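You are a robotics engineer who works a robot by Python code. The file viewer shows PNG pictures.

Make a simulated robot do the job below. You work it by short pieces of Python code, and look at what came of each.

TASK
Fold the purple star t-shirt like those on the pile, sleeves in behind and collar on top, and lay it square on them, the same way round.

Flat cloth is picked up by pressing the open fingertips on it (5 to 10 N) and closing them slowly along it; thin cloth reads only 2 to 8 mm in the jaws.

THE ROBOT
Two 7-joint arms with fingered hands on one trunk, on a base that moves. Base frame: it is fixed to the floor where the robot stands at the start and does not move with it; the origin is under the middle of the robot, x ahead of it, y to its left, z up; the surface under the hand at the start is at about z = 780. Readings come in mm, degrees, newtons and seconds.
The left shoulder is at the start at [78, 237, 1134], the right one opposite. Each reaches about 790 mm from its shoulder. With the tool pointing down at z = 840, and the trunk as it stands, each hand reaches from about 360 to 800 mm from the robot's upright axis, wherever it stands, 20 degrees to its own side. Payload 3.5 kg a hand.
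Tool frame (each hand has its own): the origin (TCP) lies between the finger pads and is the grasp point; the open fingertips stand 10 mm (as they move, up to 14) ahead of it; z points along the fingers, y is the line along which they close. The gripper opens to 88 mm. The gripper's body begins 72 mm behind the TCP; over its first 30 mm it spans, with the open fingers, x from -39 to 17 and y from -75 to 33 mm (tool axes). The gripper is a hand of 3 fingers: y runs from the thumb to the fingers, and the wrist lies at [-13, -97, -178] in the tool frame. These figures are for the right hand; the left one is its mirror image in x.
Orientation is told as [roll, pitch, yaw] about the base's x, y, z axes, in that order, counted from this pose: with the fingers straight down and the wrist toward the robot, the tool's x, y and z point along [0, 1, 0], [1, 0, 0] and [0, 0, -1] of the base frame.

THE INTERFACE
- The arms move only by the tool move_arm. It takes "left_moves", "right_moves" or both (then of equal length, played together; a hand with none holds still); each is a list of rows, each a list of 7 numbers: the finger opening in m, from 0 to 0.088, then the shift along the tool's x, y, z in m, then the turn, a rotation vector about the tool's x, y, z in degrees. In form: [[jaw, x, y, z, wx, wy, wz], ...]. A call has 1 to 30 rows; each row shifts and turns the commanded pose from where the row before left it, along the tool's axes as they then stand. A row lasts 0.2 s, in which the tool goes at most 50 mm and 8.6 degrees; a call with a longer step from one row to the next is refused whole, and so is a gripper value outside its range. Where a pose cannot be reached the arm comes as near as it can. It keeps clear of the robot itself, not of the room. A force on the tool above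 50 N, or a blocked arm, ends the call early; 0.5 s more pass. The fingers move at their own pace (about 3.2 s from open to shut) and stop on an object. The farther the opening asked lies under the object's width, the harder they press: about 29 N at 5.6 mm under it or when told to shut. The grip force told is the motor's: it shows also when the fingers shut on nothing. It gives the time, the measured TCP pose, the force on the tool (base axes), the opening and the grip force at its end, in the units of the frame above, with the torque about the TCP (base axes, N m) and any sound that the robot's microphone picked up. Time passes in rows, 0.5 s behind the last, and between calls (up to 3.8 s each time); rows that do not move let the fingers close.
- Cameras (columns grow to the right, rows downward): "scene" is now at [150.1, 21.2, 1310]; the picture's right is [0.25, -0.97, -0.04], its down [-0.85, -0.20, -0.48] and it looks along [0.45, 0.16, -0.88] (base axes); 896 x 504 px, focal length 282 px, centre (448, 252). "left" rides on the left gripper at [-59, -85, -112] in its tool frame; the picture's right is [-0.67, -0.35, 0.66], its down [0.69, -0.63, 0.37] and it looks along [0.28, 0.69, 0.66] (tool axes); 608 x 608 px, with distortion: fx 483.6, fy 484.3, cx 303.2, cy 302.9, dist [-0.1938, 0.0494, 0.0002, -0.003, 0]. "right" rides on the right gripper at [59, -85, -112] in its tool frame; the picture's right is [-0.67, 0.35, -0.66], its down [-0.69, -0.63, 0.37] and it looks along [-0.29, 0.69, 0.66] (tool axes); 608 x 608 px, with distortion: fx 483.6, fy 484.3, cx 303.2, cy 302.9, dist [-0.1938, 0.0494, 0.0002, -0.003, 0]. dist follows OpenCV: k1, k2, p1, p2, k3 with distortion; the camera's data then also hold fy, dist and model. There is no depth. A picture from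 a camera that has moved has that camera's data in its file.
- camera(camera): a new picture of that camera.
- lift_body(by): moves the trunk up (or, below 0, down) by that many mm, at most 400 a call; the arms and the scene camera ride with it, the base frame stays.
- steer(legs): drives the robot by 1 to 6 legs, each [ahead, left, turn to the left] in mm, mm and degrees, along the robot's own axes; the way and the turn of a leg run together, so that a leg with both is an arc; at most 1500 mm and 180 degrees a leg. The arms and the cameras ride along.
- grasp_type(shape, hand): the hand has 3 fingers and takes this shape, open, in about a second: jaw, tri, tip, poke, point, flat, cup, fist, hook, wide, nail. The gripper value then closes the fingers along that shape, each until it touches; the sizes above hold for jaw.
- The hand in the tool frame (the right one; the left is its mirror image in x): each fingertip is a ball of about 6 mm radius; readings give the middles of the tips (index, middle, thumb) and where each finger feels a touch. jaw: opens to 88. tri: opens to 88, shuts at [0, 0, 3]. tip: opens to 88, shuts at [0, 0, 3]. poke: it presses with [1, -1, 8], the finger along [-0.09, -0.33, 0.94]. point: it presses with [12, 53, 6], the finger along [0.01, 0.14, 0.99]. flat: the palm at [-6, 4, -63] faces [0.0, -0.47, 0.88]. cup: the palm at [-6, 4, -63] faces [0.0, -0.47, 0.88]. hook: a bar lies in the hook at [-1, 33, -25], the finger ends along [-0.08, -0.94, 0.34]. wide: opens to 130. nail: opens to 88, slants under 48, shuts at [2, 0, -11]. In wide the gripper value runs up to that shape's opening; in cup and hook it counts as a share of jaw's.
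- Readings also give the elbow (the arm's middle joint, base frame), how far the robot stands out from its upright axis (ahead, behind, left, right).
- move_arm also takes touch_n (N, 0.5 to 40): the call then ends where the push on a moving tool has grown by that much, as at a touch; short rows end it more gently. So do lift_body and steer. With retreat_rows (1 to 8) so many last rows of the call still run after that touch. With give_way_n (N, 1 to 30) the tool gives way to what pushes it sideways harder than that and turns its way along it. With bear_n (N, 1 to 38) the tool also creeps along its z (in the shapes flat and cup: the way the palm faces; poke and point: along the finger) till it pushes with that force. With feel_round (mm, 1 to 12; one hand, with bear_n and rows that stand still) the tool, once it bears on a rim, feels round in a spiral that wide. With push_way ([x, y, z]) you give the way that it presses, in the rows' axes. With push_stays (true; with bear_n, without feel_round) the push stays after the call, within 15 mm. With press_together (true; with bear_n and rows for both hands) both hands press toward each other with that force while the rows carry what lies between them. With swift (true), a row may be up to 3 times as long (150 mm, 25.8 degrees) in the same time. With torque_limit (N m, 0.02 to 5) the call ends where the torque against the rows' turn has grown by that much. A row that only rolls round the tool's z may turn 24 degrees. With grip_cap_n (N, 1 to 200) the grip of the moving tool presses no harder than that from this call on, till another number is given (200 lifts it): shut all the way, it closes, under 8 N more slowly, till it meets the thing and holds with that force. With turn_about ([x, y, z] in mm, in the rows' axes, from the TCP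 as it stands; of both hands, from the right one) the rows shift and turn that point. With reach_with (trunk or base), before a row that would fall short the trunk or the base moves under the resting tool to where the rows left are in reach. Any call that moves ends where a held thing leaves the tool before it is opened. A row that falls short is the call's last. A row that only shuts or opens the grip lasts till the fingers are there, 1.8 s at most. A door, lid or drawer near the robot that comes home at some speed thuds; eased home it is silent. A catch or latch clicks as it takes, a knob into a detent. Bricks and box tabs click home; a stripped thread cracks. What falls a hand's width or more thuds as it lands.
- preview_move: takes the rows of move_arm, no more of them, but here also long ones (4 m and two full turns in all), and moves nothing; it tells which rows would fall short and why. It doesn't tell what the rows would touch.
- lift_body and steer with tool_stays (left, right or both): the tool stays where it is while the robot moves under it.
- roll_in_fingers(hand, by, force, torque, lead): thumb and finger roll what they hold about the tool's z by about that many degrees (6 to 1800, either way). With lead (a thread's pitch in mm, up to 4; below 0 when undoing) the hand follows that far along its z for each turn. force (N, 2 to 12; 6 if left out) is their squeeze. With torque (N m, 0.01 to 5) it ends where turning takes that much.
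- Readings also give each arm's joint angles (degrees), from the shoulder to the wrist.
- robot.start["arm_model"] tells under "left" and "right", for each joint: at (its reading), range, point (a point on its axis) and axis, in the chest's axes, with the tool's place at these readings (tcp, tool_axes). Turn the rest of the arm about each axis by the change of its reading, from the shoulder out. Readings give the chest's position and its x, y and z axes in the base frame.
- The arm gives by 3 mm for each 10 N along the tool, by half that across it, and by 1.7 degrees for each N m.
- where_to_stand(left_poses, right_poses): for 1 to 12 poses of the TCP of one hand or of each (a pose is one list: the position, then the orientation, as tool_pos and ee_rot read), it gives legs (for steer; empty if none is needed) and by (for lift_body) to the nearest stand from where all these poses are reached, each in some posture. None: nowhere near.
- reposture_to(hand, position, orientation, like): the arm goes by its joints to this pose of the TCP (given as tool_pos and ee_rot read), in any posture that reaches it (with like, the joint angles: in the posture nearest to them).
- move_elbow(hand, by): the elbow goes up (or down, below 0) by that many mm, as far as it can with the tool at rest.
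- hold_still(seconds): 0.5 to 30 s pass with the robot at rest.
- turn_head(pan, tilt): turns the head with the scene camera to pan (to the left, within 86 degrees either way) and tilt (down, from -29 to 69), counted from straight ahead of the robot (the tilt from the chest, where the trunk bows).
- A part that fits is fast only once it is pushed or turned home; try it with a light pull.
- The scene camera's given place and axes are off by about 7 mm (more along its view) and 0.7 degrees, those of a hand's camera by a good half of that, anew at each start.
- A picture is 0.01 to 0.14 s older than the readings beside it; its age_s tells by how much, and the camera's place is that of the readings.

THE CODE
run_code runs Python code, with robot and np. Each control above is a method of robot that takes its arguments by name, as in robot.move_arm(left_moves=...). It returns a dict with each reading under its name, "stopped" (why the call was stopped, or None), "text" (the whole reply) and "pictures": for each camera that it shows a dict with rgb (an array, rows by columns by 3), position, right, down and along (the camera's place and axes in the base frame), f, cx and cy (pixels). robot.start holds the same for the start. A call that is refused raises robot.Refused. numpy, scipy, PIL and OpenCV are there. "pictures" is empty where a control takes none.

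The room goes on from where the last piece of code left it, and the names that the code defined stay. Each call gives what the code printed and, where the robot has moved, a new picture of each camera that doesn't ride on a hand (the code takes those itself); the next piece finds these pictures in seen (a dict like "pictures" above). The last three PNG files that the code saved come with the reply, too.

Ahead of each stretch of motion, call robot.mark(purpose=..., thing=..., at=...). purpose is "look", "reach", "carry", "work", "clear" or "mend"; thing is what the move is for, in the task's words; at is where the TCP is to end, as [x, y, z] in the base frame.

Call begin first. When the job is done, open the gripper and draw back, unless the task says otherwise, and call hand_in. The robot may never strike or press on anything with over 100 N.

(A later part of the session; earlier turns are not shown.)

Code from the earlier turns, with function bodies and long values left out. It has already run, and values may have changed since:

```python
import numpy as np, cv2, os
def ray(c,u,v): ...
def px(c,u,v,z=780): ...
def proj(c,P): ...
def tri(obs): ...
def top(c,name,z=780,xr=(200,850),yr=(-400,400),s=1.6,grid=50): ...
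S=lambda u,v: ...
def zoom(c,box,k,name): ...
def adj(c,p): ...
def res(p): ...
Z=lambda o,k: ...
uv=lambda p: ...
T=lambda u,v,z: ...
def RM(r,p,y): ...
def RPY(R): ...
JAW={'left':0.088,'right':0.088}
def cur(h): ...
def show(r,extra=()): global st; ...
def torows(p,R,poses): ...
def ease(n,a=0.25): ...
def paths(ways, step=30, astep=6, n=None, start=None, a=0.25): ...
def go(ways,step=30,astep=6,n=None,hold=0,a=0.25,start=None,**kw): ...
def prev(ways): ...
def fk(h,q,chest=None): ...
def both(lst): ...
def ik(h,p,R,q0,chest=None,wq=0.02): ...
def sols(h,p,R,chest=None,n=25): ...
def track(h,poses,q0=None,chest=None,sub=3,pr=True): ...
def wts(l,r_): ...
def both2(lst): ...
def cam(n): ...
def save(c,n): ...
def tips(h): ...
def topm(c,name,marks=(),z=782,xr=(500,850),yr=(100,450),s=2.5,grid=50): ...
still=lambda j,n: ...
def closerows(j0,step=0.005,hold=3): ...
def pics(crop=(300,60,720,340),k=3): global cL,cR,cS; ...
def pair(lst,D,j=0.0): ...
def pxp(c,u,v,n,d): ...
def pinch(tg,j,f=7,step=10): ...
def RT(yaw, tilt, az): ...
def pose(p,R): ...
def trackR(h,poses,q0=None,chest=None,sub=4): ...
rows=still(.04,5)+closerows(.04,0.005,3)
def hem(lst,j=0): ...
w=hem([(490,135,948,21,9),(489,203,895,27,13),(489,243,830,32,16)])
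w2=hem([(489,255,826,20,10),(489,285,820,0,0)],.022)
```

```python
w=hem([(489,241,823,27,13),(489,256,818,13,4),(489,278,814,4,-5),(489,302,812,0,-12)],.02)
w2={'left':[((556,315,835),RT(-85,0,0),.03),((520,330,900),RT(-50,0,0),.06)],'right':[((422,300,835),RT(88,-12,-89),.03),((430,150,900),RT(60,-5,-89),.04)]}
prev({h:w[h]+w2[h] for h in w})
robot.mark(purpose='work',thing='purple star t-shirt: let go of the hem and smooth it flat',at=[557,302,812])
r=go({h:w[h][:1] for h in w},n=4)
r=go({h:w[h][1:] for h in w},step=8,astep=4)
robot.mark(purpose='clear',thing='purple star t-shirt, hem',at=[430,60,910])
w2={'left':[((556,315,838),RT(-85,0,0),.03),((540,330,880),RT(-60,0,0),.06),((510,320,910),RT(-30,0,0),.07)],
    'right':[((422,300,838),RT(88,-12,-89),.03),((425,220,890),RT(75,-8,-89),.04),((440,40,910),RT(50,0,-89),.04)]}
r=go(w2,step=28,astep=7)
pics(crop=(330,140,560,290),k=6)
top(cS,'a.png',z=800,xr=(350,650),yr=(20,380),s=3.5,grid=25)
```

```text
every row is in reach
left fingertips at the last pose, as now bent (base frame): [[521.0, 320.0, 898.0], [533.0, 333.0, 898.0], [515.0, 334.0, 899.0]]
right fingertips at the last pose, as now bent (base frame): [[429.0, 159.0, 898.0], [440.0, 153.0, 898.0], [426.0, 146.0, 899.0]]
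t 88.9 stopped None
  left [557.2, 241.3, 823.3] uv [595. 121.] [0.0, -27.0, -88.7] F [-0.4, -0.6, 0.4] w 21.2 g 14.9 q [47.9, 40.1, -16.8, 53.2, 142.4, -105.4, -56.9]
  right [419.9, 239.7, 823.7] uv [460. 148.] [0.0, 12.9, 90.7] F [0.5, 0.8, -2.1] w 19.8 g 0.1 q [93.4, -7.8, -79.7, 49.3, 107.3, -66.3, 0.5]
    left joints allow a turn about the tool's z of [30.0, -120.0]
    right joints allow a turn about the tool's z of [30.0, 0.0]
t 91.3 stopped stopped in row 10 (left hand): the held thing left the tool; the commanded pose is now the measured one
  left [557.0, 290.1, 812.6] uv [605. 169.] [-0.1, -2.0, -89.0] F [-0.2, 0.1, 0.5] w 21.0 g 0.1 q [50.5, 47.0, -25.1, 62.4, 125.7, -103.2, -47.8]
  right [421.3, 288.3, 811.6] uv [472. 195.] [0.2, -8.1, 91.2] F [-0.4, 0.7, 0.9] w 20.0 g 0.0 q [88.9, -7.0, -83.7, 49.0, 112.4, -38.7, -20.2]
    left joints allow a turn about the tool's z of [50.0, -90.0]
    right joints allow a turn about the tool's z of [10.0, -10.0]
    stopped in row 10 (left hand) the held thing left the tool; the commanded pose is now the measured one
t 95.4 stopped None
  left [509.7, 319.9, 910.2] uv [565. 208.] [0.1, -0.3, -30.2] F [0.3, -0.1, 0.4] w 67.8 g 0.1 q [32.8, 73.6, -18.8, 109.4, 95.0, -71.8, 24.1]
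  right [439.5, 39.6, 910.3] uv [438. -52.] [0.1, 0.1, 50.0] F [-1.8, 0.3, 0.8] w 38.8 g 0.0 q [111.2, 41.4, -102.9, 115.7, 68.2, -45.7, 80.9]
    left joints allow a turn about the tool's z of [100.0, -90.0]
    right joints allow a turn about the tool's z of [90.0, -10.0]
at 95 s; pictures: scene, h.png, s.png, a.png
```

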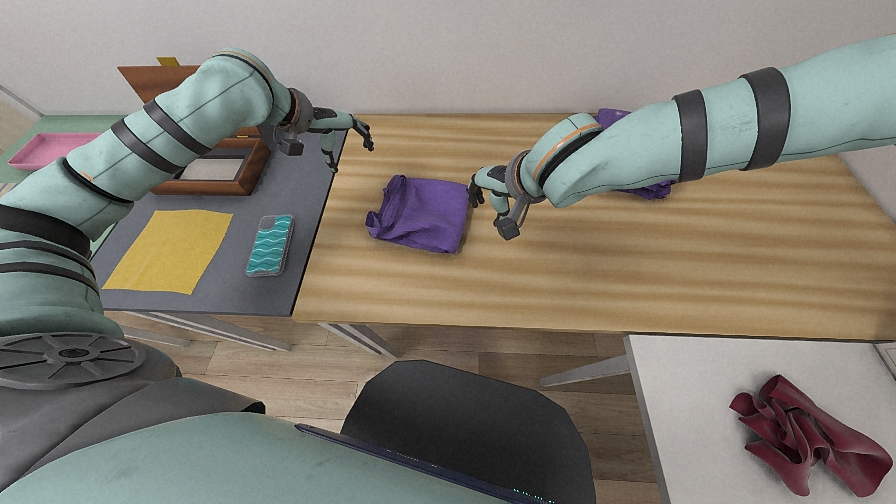

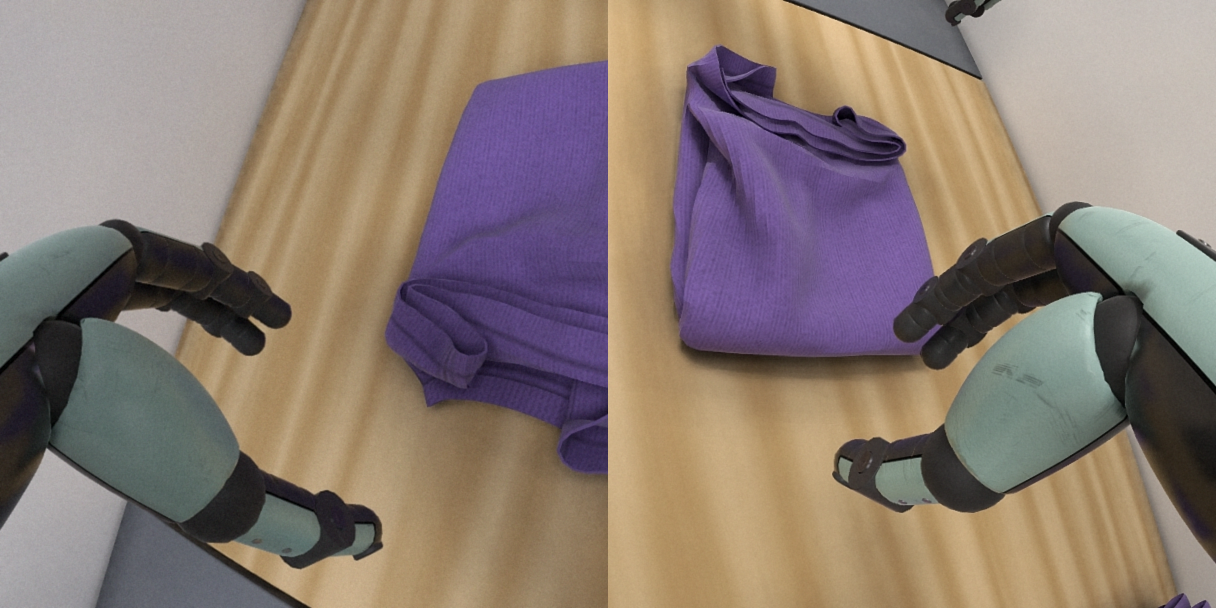

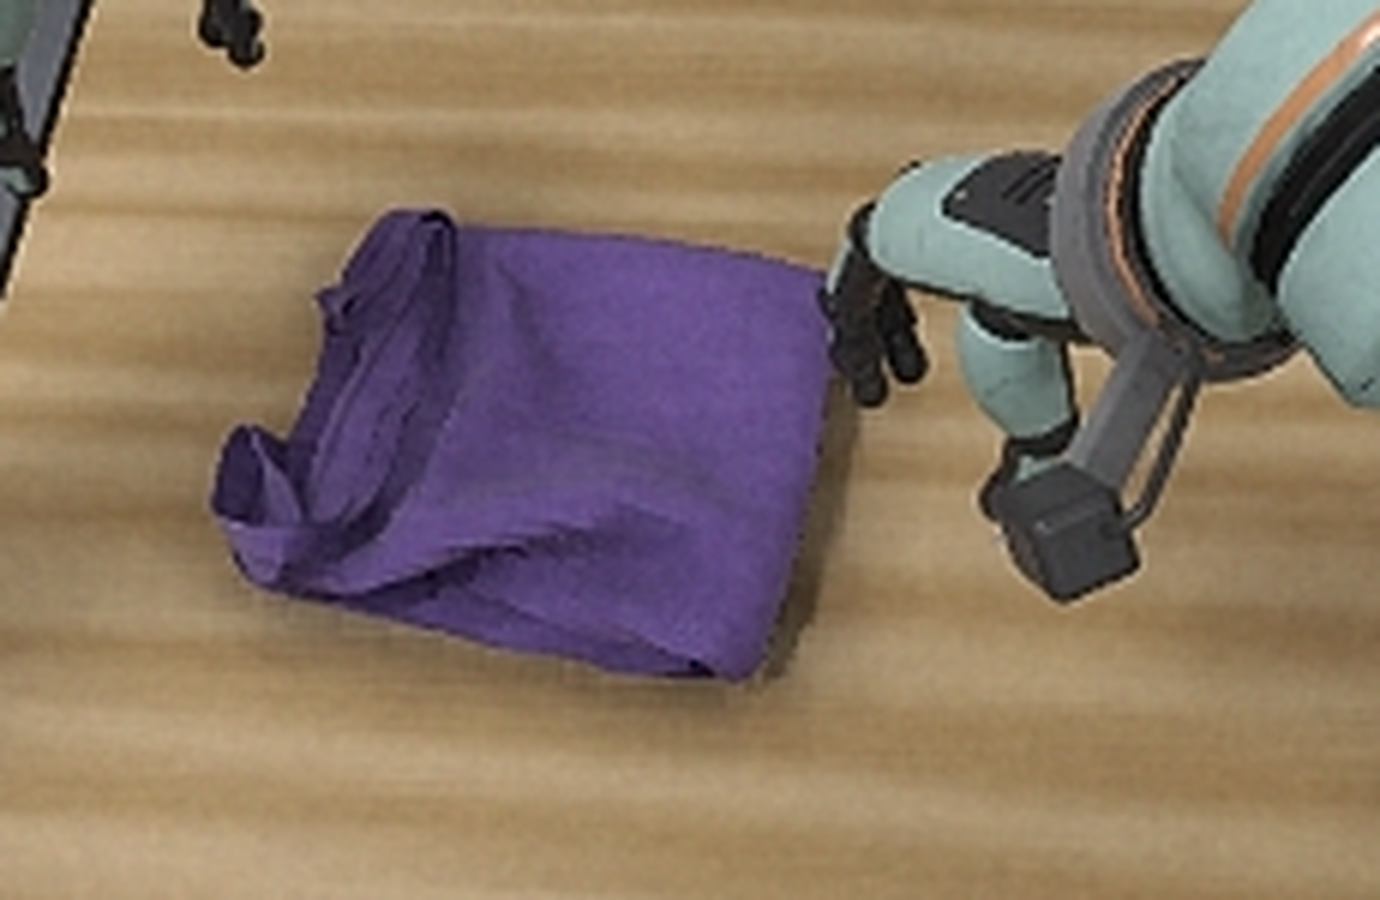

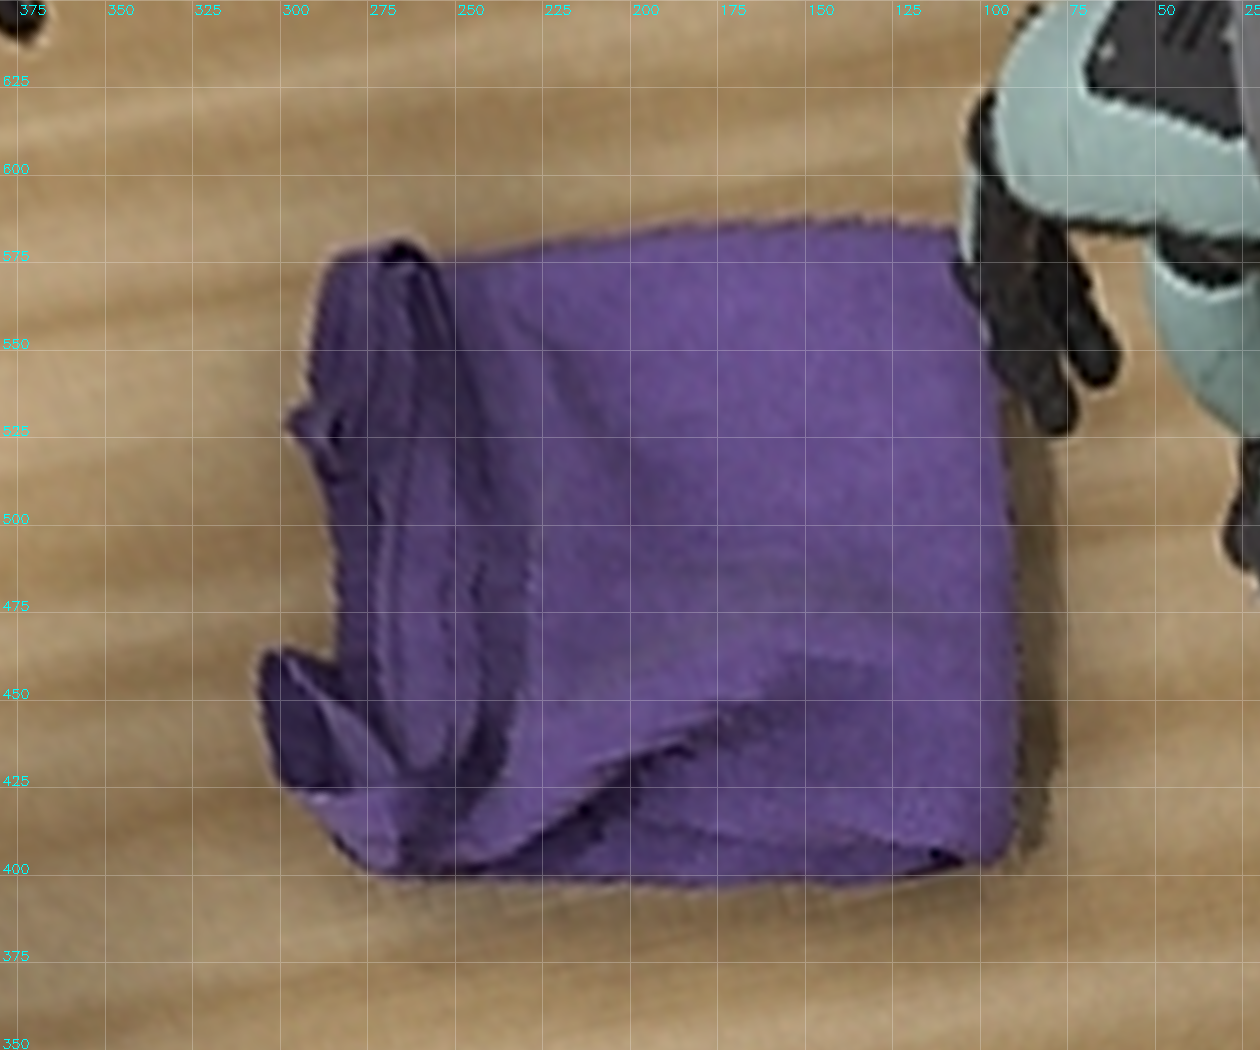

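```python
zoom(cL,(360,230,608,500),5,'l.png'); zoom(cR,(40,20,340,380),4,'r.png'); zoom(cS,(355,165,480,262),11,'s.png')
cL3,cR3,cS3=cL,cR,cS
```

```text
at 95 s; pictures: l.png, r.png, s.png
```

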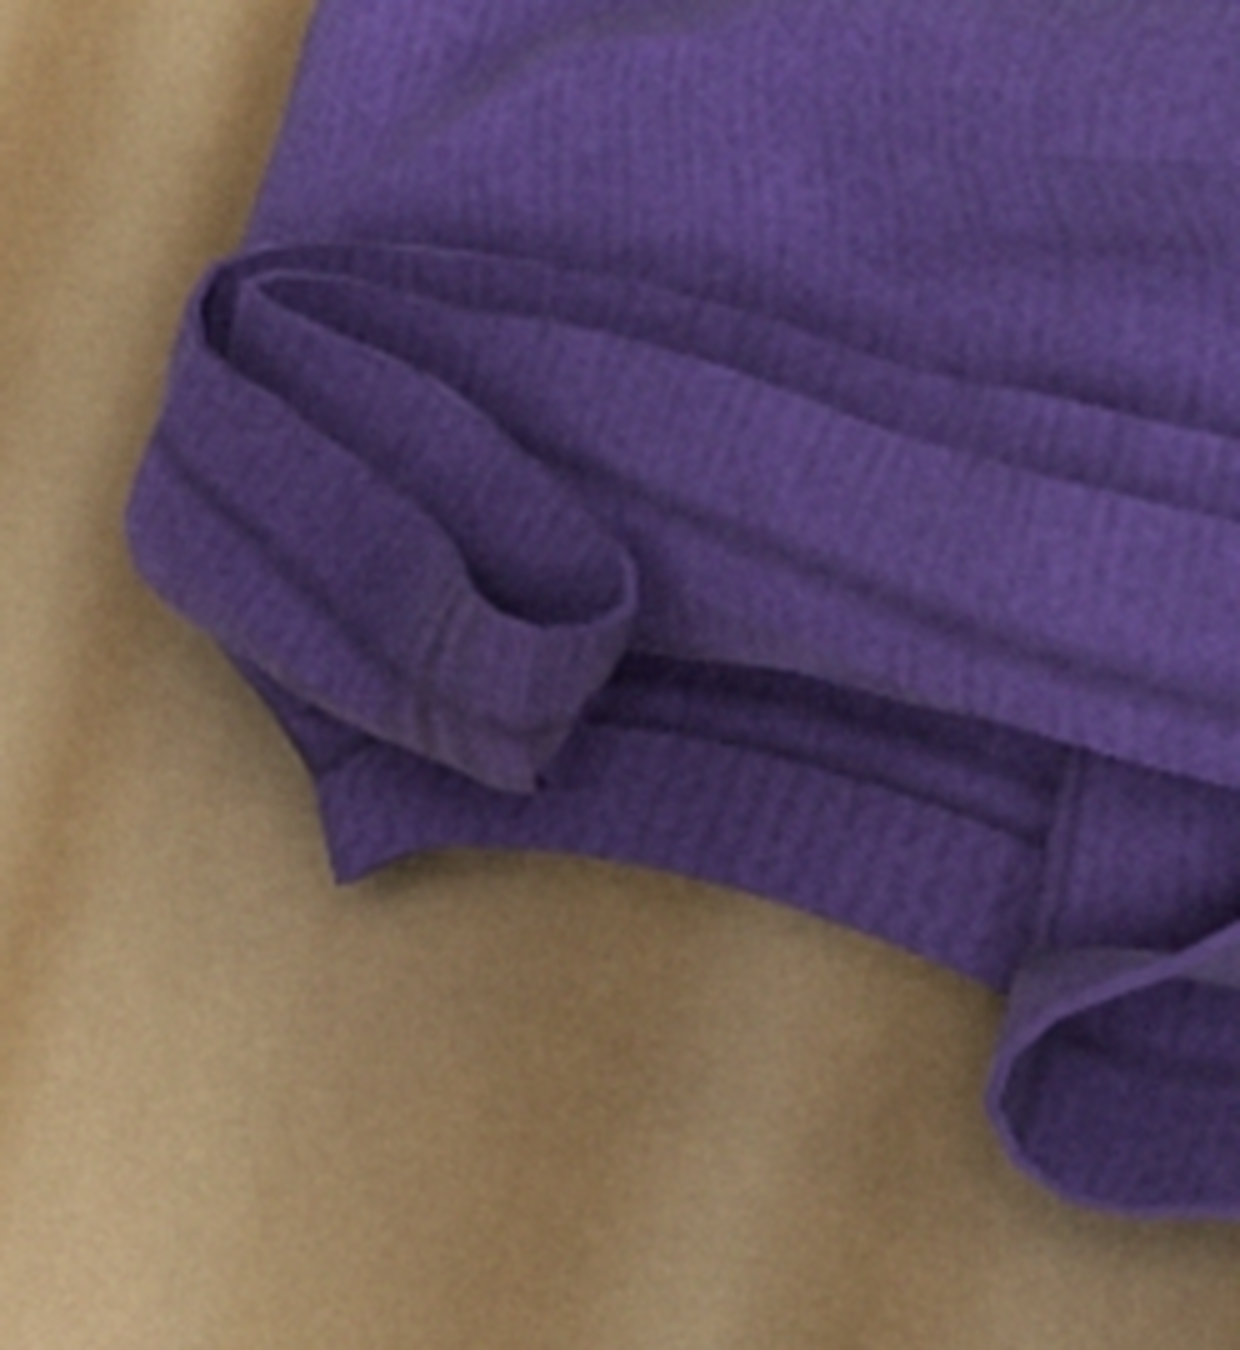

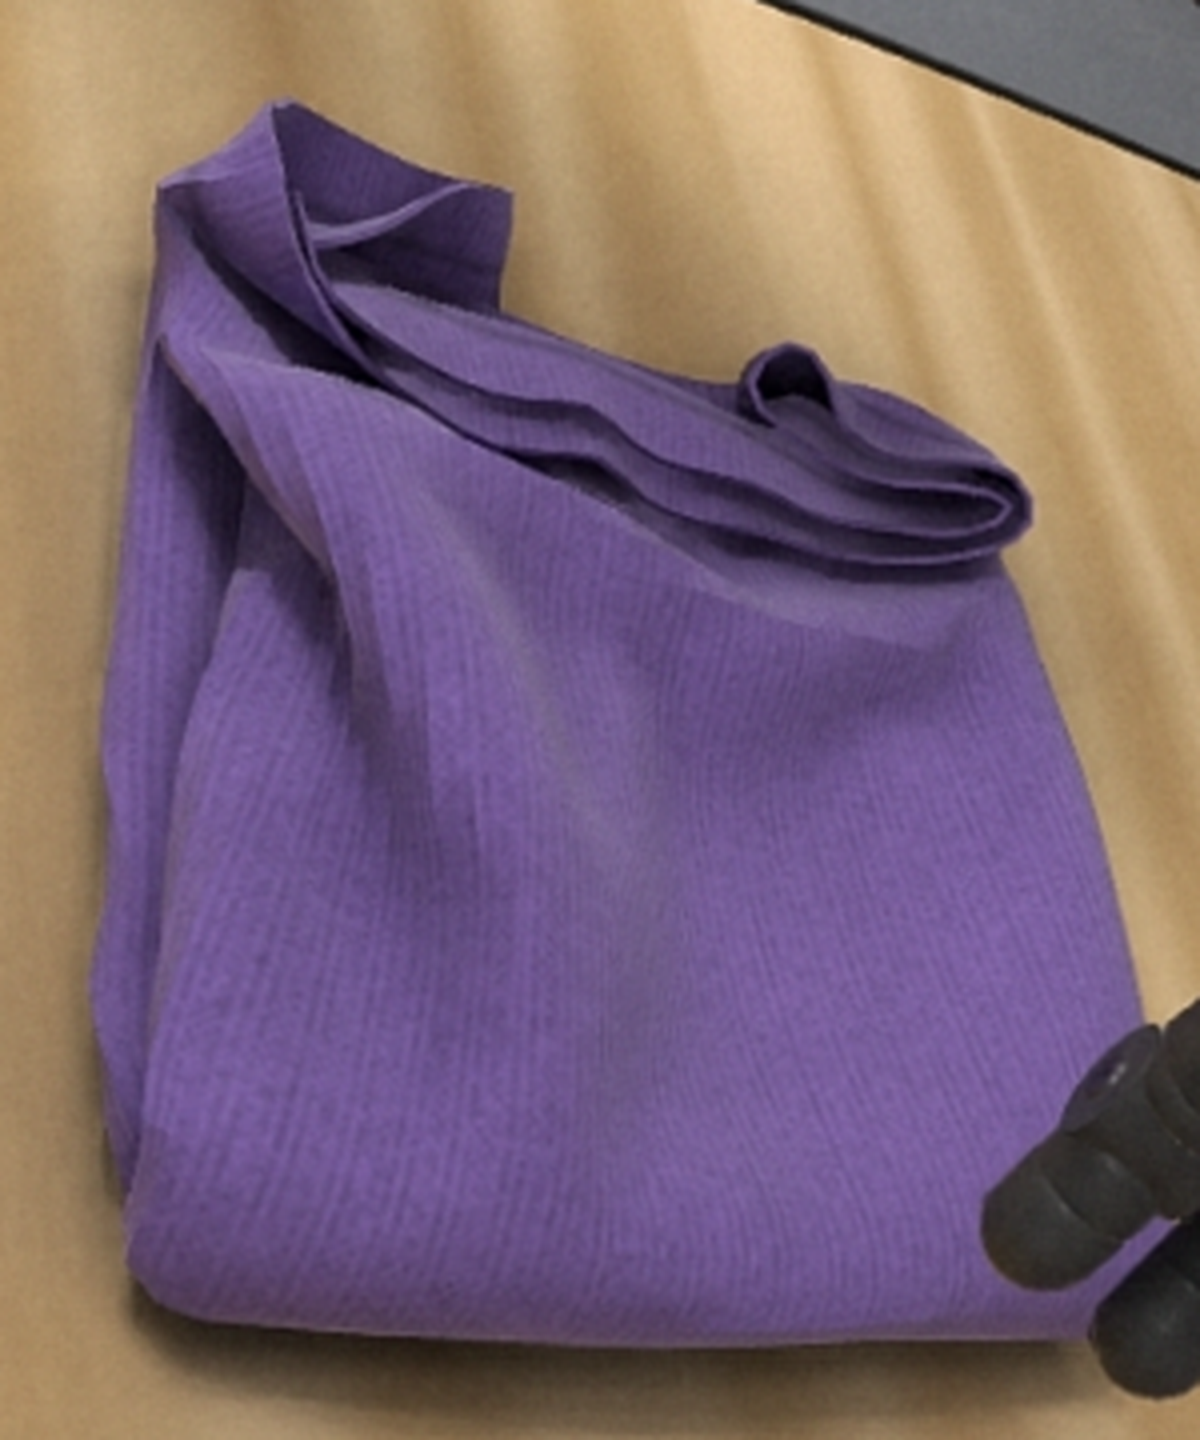

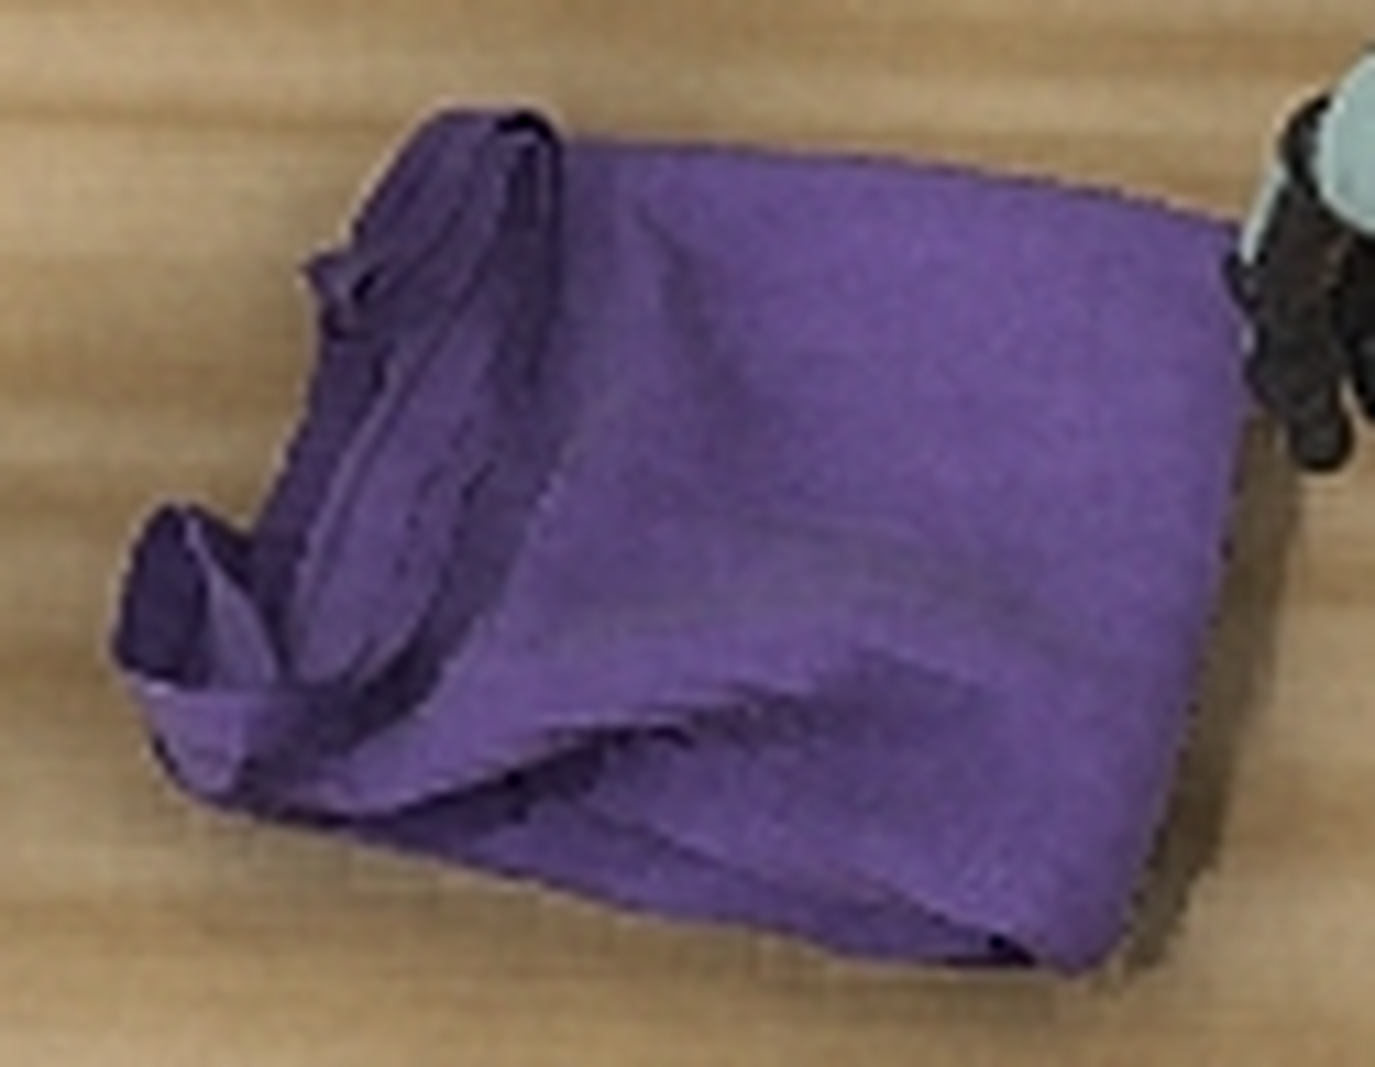

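```python
ZL=Z((360,230),5); ZR=Z((40,20),4); ZS=Z((355,165),11)
def T3(n,l=None,r=None,s=None):
    o=[]
    if l: o.append((cL,*ZL(*l)))
    if r: o.append((cR,*ZR(*r)))
    if s: o.append((cS,*ZS(*s)))
    p,e=tri(o); print(n,p.round(0),np.round(e,1)); return p
T3('far hem loop',(205,290),(1028,510),(535,115))
T3('flap2 edge',(545,625),(790,345),(345,275))
T3('near flap end',(1000,1090),(505,190),(180,510))
T3('near hem corner',None,(282,100),(160,688))
T3('near base',None,(160,188),(225,795))
T3('fold near',None,(130,1260),(1090,965))
T3('hem mid kink',None,(590,405),(455,490))
T3('hem mid kink2',None,(590,455),(490,470))
T3('wrinkle',None,(350,620),(660,735))
T3('wrinkle2',None,(205,352),(390,790))
T3('collar tip',(337,883),None,(305,268))
print(tri([(cL,478,85),(cS,*ZS(1255,228))]))
top(cR,'a.png',z=805,xr=(350,650),yr=(20,380),s=3.5,grid=25)
```

```text
far hem loop [568. 256. 817.] [1.9 0.1 1.9]
flap2 edge [518. 280. 813.] [1.3 1.5 1.9]
near flap end [466. 303. 798.] [1.7 1.4 2.1]
near hem corner [415. 280. 817.] [1.2 1.2]
near base [401. 265. 804.] [0.7 0.7]
fold near [408.  95. 794.] [0.4 0.4]
hem mid kink [471. 241. 815.] [0. 0.]
hem mid kink2 [477. 237. 809.] [3. 3.]
wrinkle [430. 185. 811.] [1.3 1.3]
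wrinkle2 [410. 235. 803.] [0.9 0.9]
collar tip [547. 309. 779.] [2.5 2.5]
(array([583.11987698, 103.32224183, 802.75253948]), [np.float64(0.821152754223938), np.float64(0.8211527542238899)])
at 95 s; pictures: a.png
```

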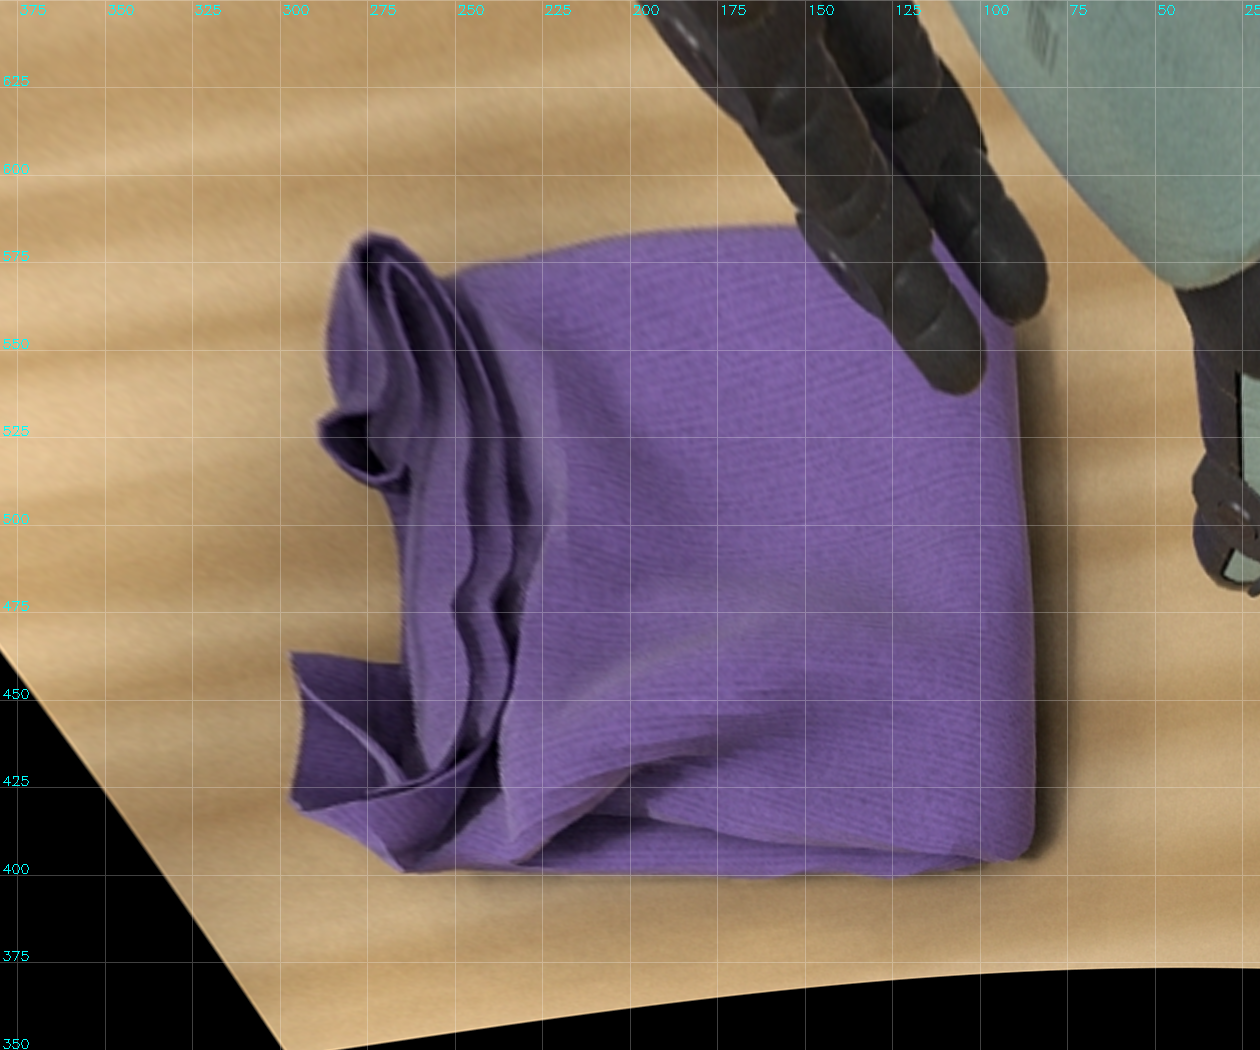

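```python
robot.mark(purpose='mend',thing='purple star t-shirt: brush the curled hem flat',at=[492,322,800])
e=(0,0,0)
w={'left':[((496,235,875),(0,0,-8),.07),((492,208,840),e,.07),((492,208,808),e,.07)]}
prev({'left':w['left']+[((492,322,800),e,.07),((492,300,860),e,.088),((492,197,850),e,.088),((492,197,800),e,.088),((540,160,800),(0,0,-45),.088),((600,110,800),(0,0,-91),.088)]})
r=go(w,step=22)
r=go({'left':[((492,240,805),e,.07),((492,275,802),e,.07),((492,324,799),e,.07)]},step=9)
r=go({'left':[((492,328,825),e,.07),((492,290,865),e,.088),((492,250,865),e,.088)]},step=20)
pics(crop=(330,140,560,290),k=6)
top(cR,'a.png',z=798,xr=(350,650),yr=(20,380),s=3.5,grid=25)
```

```text
every row is in reach
left fingertips at the last pose, as now bent (base frame): [[595.0, 69.0, 796.0], [610.0, 70.0, 796.0], [601.0, 152.0, 797.0]]
t 98.2 stopped None
  left [491.7, 207.6, 807.8] uv [524. 102.] [0.0, 0.5, 0.2] F [0.2, 0.3, 2.0] w 67.8 g 0.1 q [37.6, 52.8, -40.4, 118.1, 55.0, -92.9, 87.1]
  right [439.8, 39.9, 909.8] uv [439. -52.] [0.1, 0.1, 50.0] F [-2.0, -0.1, 0.8] w 38.8 g 0.1 q [111.2, 41.3, -102.9, 115.5, 68.2, -45.7, 80.9]
    left joints allow a turn about the tool's z of [260.0, -70.0]
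t 101.9 stopped None
  left [492.1, 324.2, 798.8] uv [548. 216.] [0.1, -0.4, 0.1] F [-1.3, 1.1, 1.1] w 67.8 g 0.1 q [26.6, 68.6, -32.6, 114.0, 55.9, -69.0, 70.2]
  right [439.7, 40.1, 909.8] uv [439. -51.] [0.1, 0.1, 50.0] F [-2.1, 0.0, 0.9] w 38.8 g 0.1 q [111.2, 41.3, -102.9, 115.5, 68.2, -45.7, 80.9]
    left joints allow a turn about the tool's z of [270.0, -70.0]
t 104.1 stopped None
  left [492.1, 250.0, 865.8] uv [533. 143.] [-0.1, 0.2, 0.1] F [0.2, 0.5, 0.6] w 86.6 g 0.1 q [40.2, 65.0, -36.2, 122.9, 66.4, -91.0, 85.9]
  right [439.8, 40.1, 909.8] uv [439. -51.] [0.1, 0.1, 50.0] F [-2.0, 0.0, 0.7] w 38.8 g 0.1 q [111.2, 41.3, -102.9, 115.5, 68.2, -45.7, 80.9]
    left joints allow a turn about the tool's z of [300.0, -50.0]
at 104 s; pictures: scene, h.png, s.png, a.png
```

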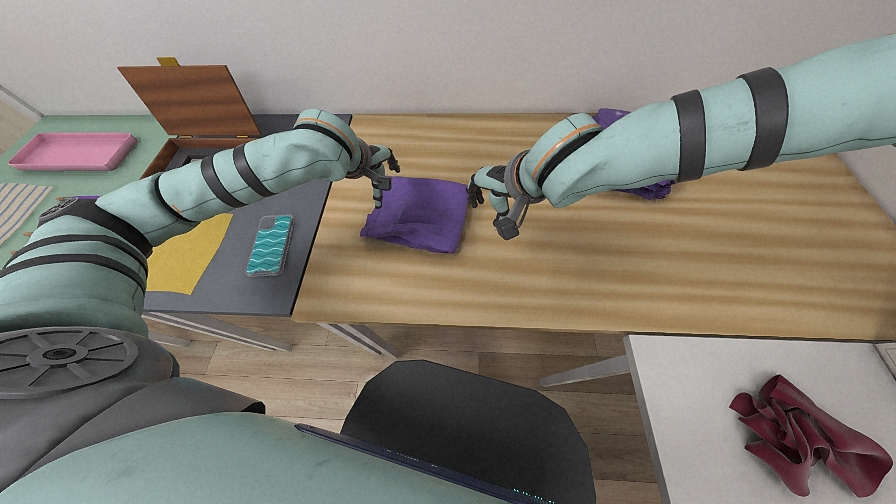

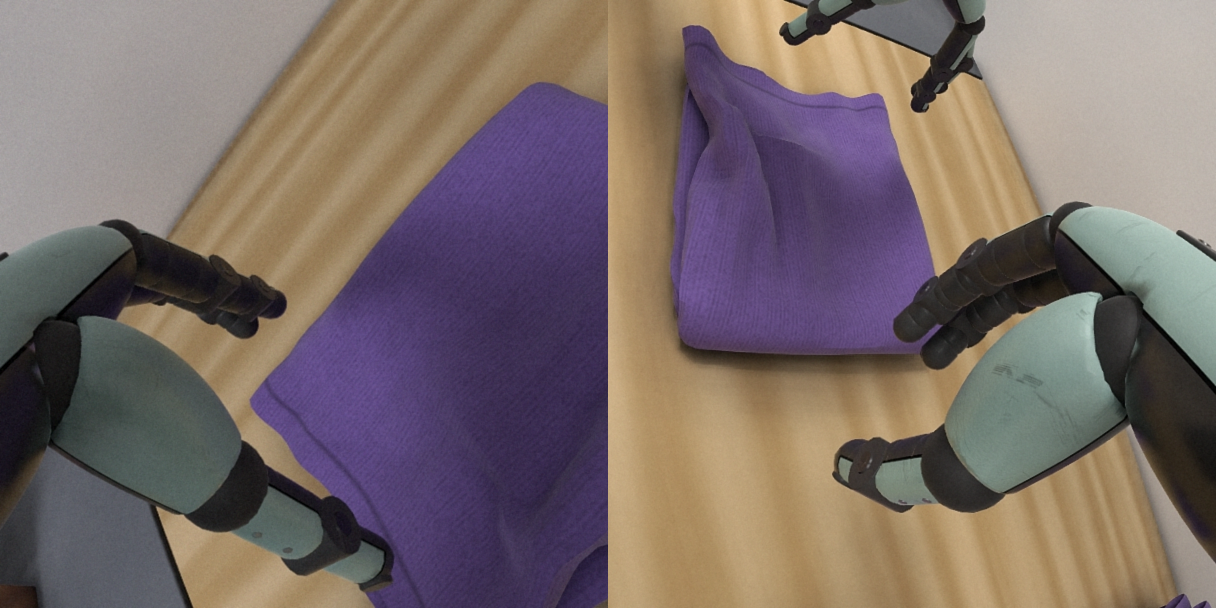

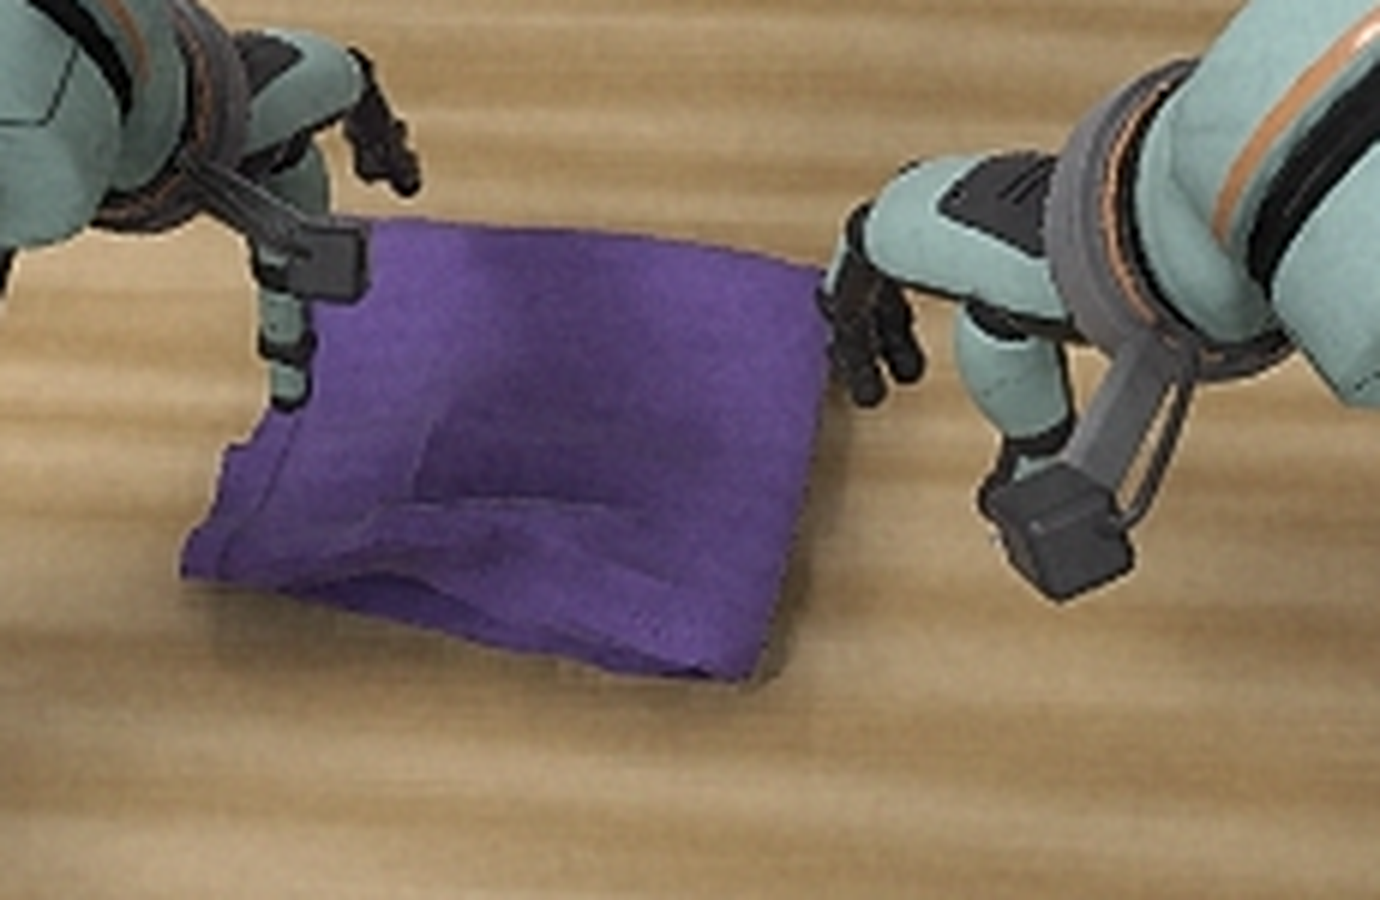

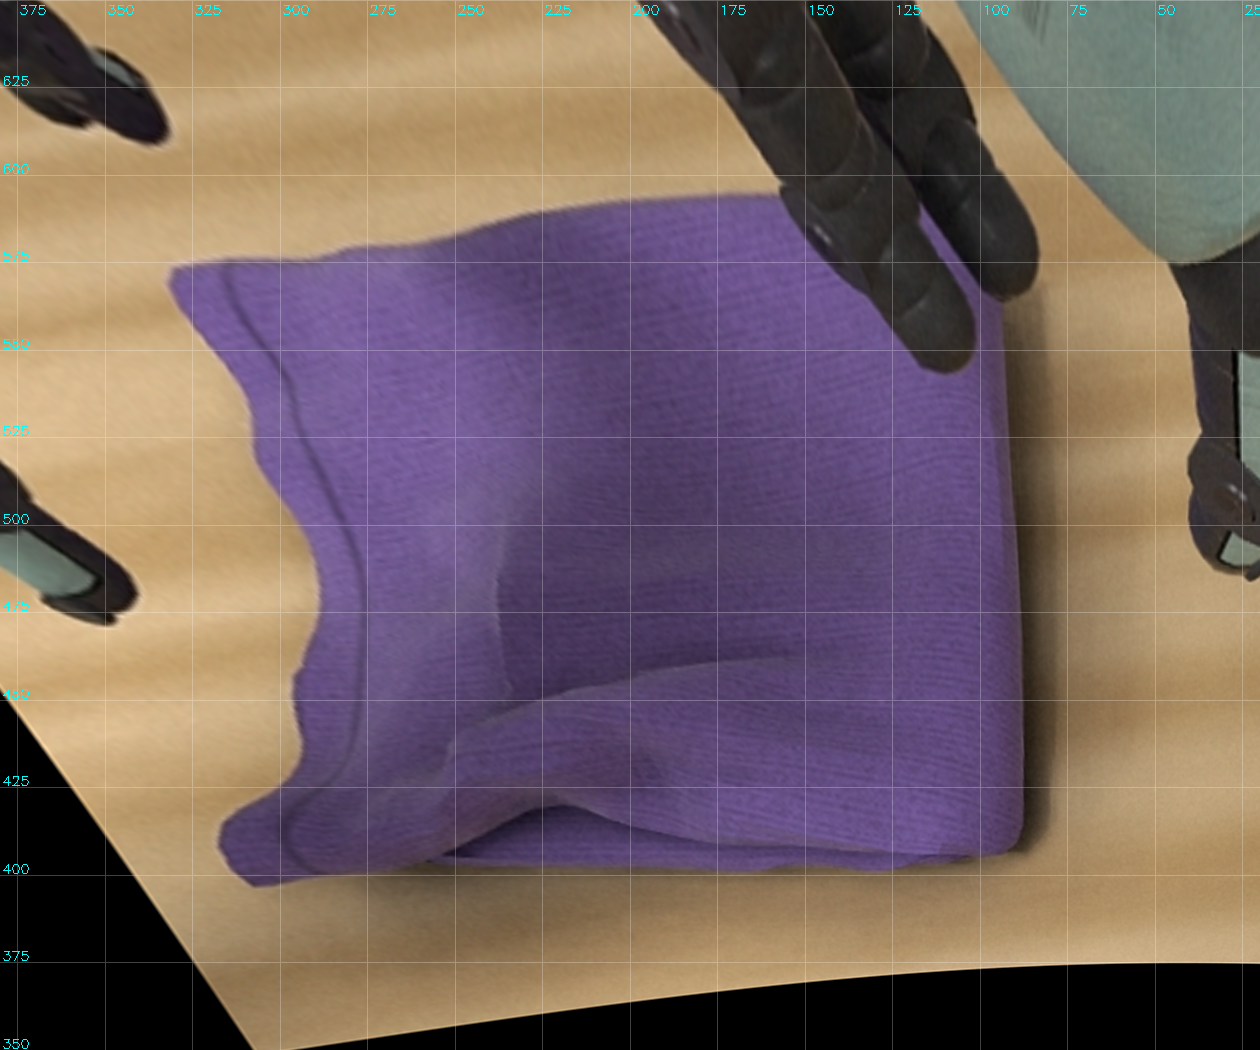

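```python
robot.mark(purpose='work',thing='purple star t-shirt: turn the folded shirt on the table, fold toward me',at=[608,80,800])
r=go({'left':[((493,200,840),e,.088),((493,195,803),e,.088)]},step=18)
r=show(robot.move_arm(left_moves=still(.088,6),bear_n=6))
print(r['left_fingertips'])
z=cur('left')[0][2]
r=go({'left':[((525,165,z),(0,0,-25),.088)]},step=12,astep=4,bear_n=6)
pics(crop=(330,120,560,290),k=6)
```

```text
t 106.2 stopped None
  left [493.2, 194.3, 802.5] uv [523.  88.] [0.1, -0.2, -0.4] F [-0.5, 0.0, 2.2] w 86.6 g 0.1 q [40.1, 52.4, -44.7, 117.5, 52.9, -91.8, 89.6]
  right [439.7, 39.8, 909.9] uv [438. -52.] [0.1, 0.1, 50.0] F [-2.0, 0.0, 0.7] w 38.8 g 0.1 q [111.2, 41.3, -102.9, 115.5, 68.2, -45.7, 80.9]
    left joints allow a turn about the tool's z of [250.0, -50.0]
t 107.7 stopped None
  left [492.5, 194.2, 799.2] uv [522.  88.] [0.0, -0.4, -0.4] F [0.0, 0.9, 3.2] w 82.2 g 0.0 q [39.7, 52.2, -44.9, 117.4, 52.1, -91.2, 89.5]
  right [439.7, 39.8, 909.8] uv [438. -52.] [0.1, 0.1, 50.0] F [-2.0, 0.0, 0.7] w 38.8 g 0.0 q [111.2, 41.2, -102.9, 115.5, 68.2, -45.7, 80.9]
    left_mean force [-0.18, 0.69, 2.67]
    right_mean force [-1.98, -0.06, 0.74]
    left joints allow a turn about the tool's z of [250.0, -60.0]
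[[-4.9, 48.8, 1.5], [10.0, 50.0, 2.5], [0.1, -50.2, 1.7]]
t 110.2 stopped None
  left [524.8, 165.6, 798.0] uv [548.  54.] [-0.1, 0.1, -24.6] F [-1.4, 1.0, 5.4] w 76.0 g 0.0 q [46.5, 52.3, -48.1, 106.7, 60.5, -69.9, 55.0]
  right [439.4, 39.9, 910.0] uv [438. -52.] [0.0, 0.1, 50.0] F [-2.1, 0.0, 0.7] w 38.8 g 0.1 q [111.2, 41.2, -102.9, 115.4, 68.3, -45.7, 80.8]
    left joints allow a turn about the tool's z of [230.0, -60.0]
at 111 s; pictures: scene, h.png, s.png
```

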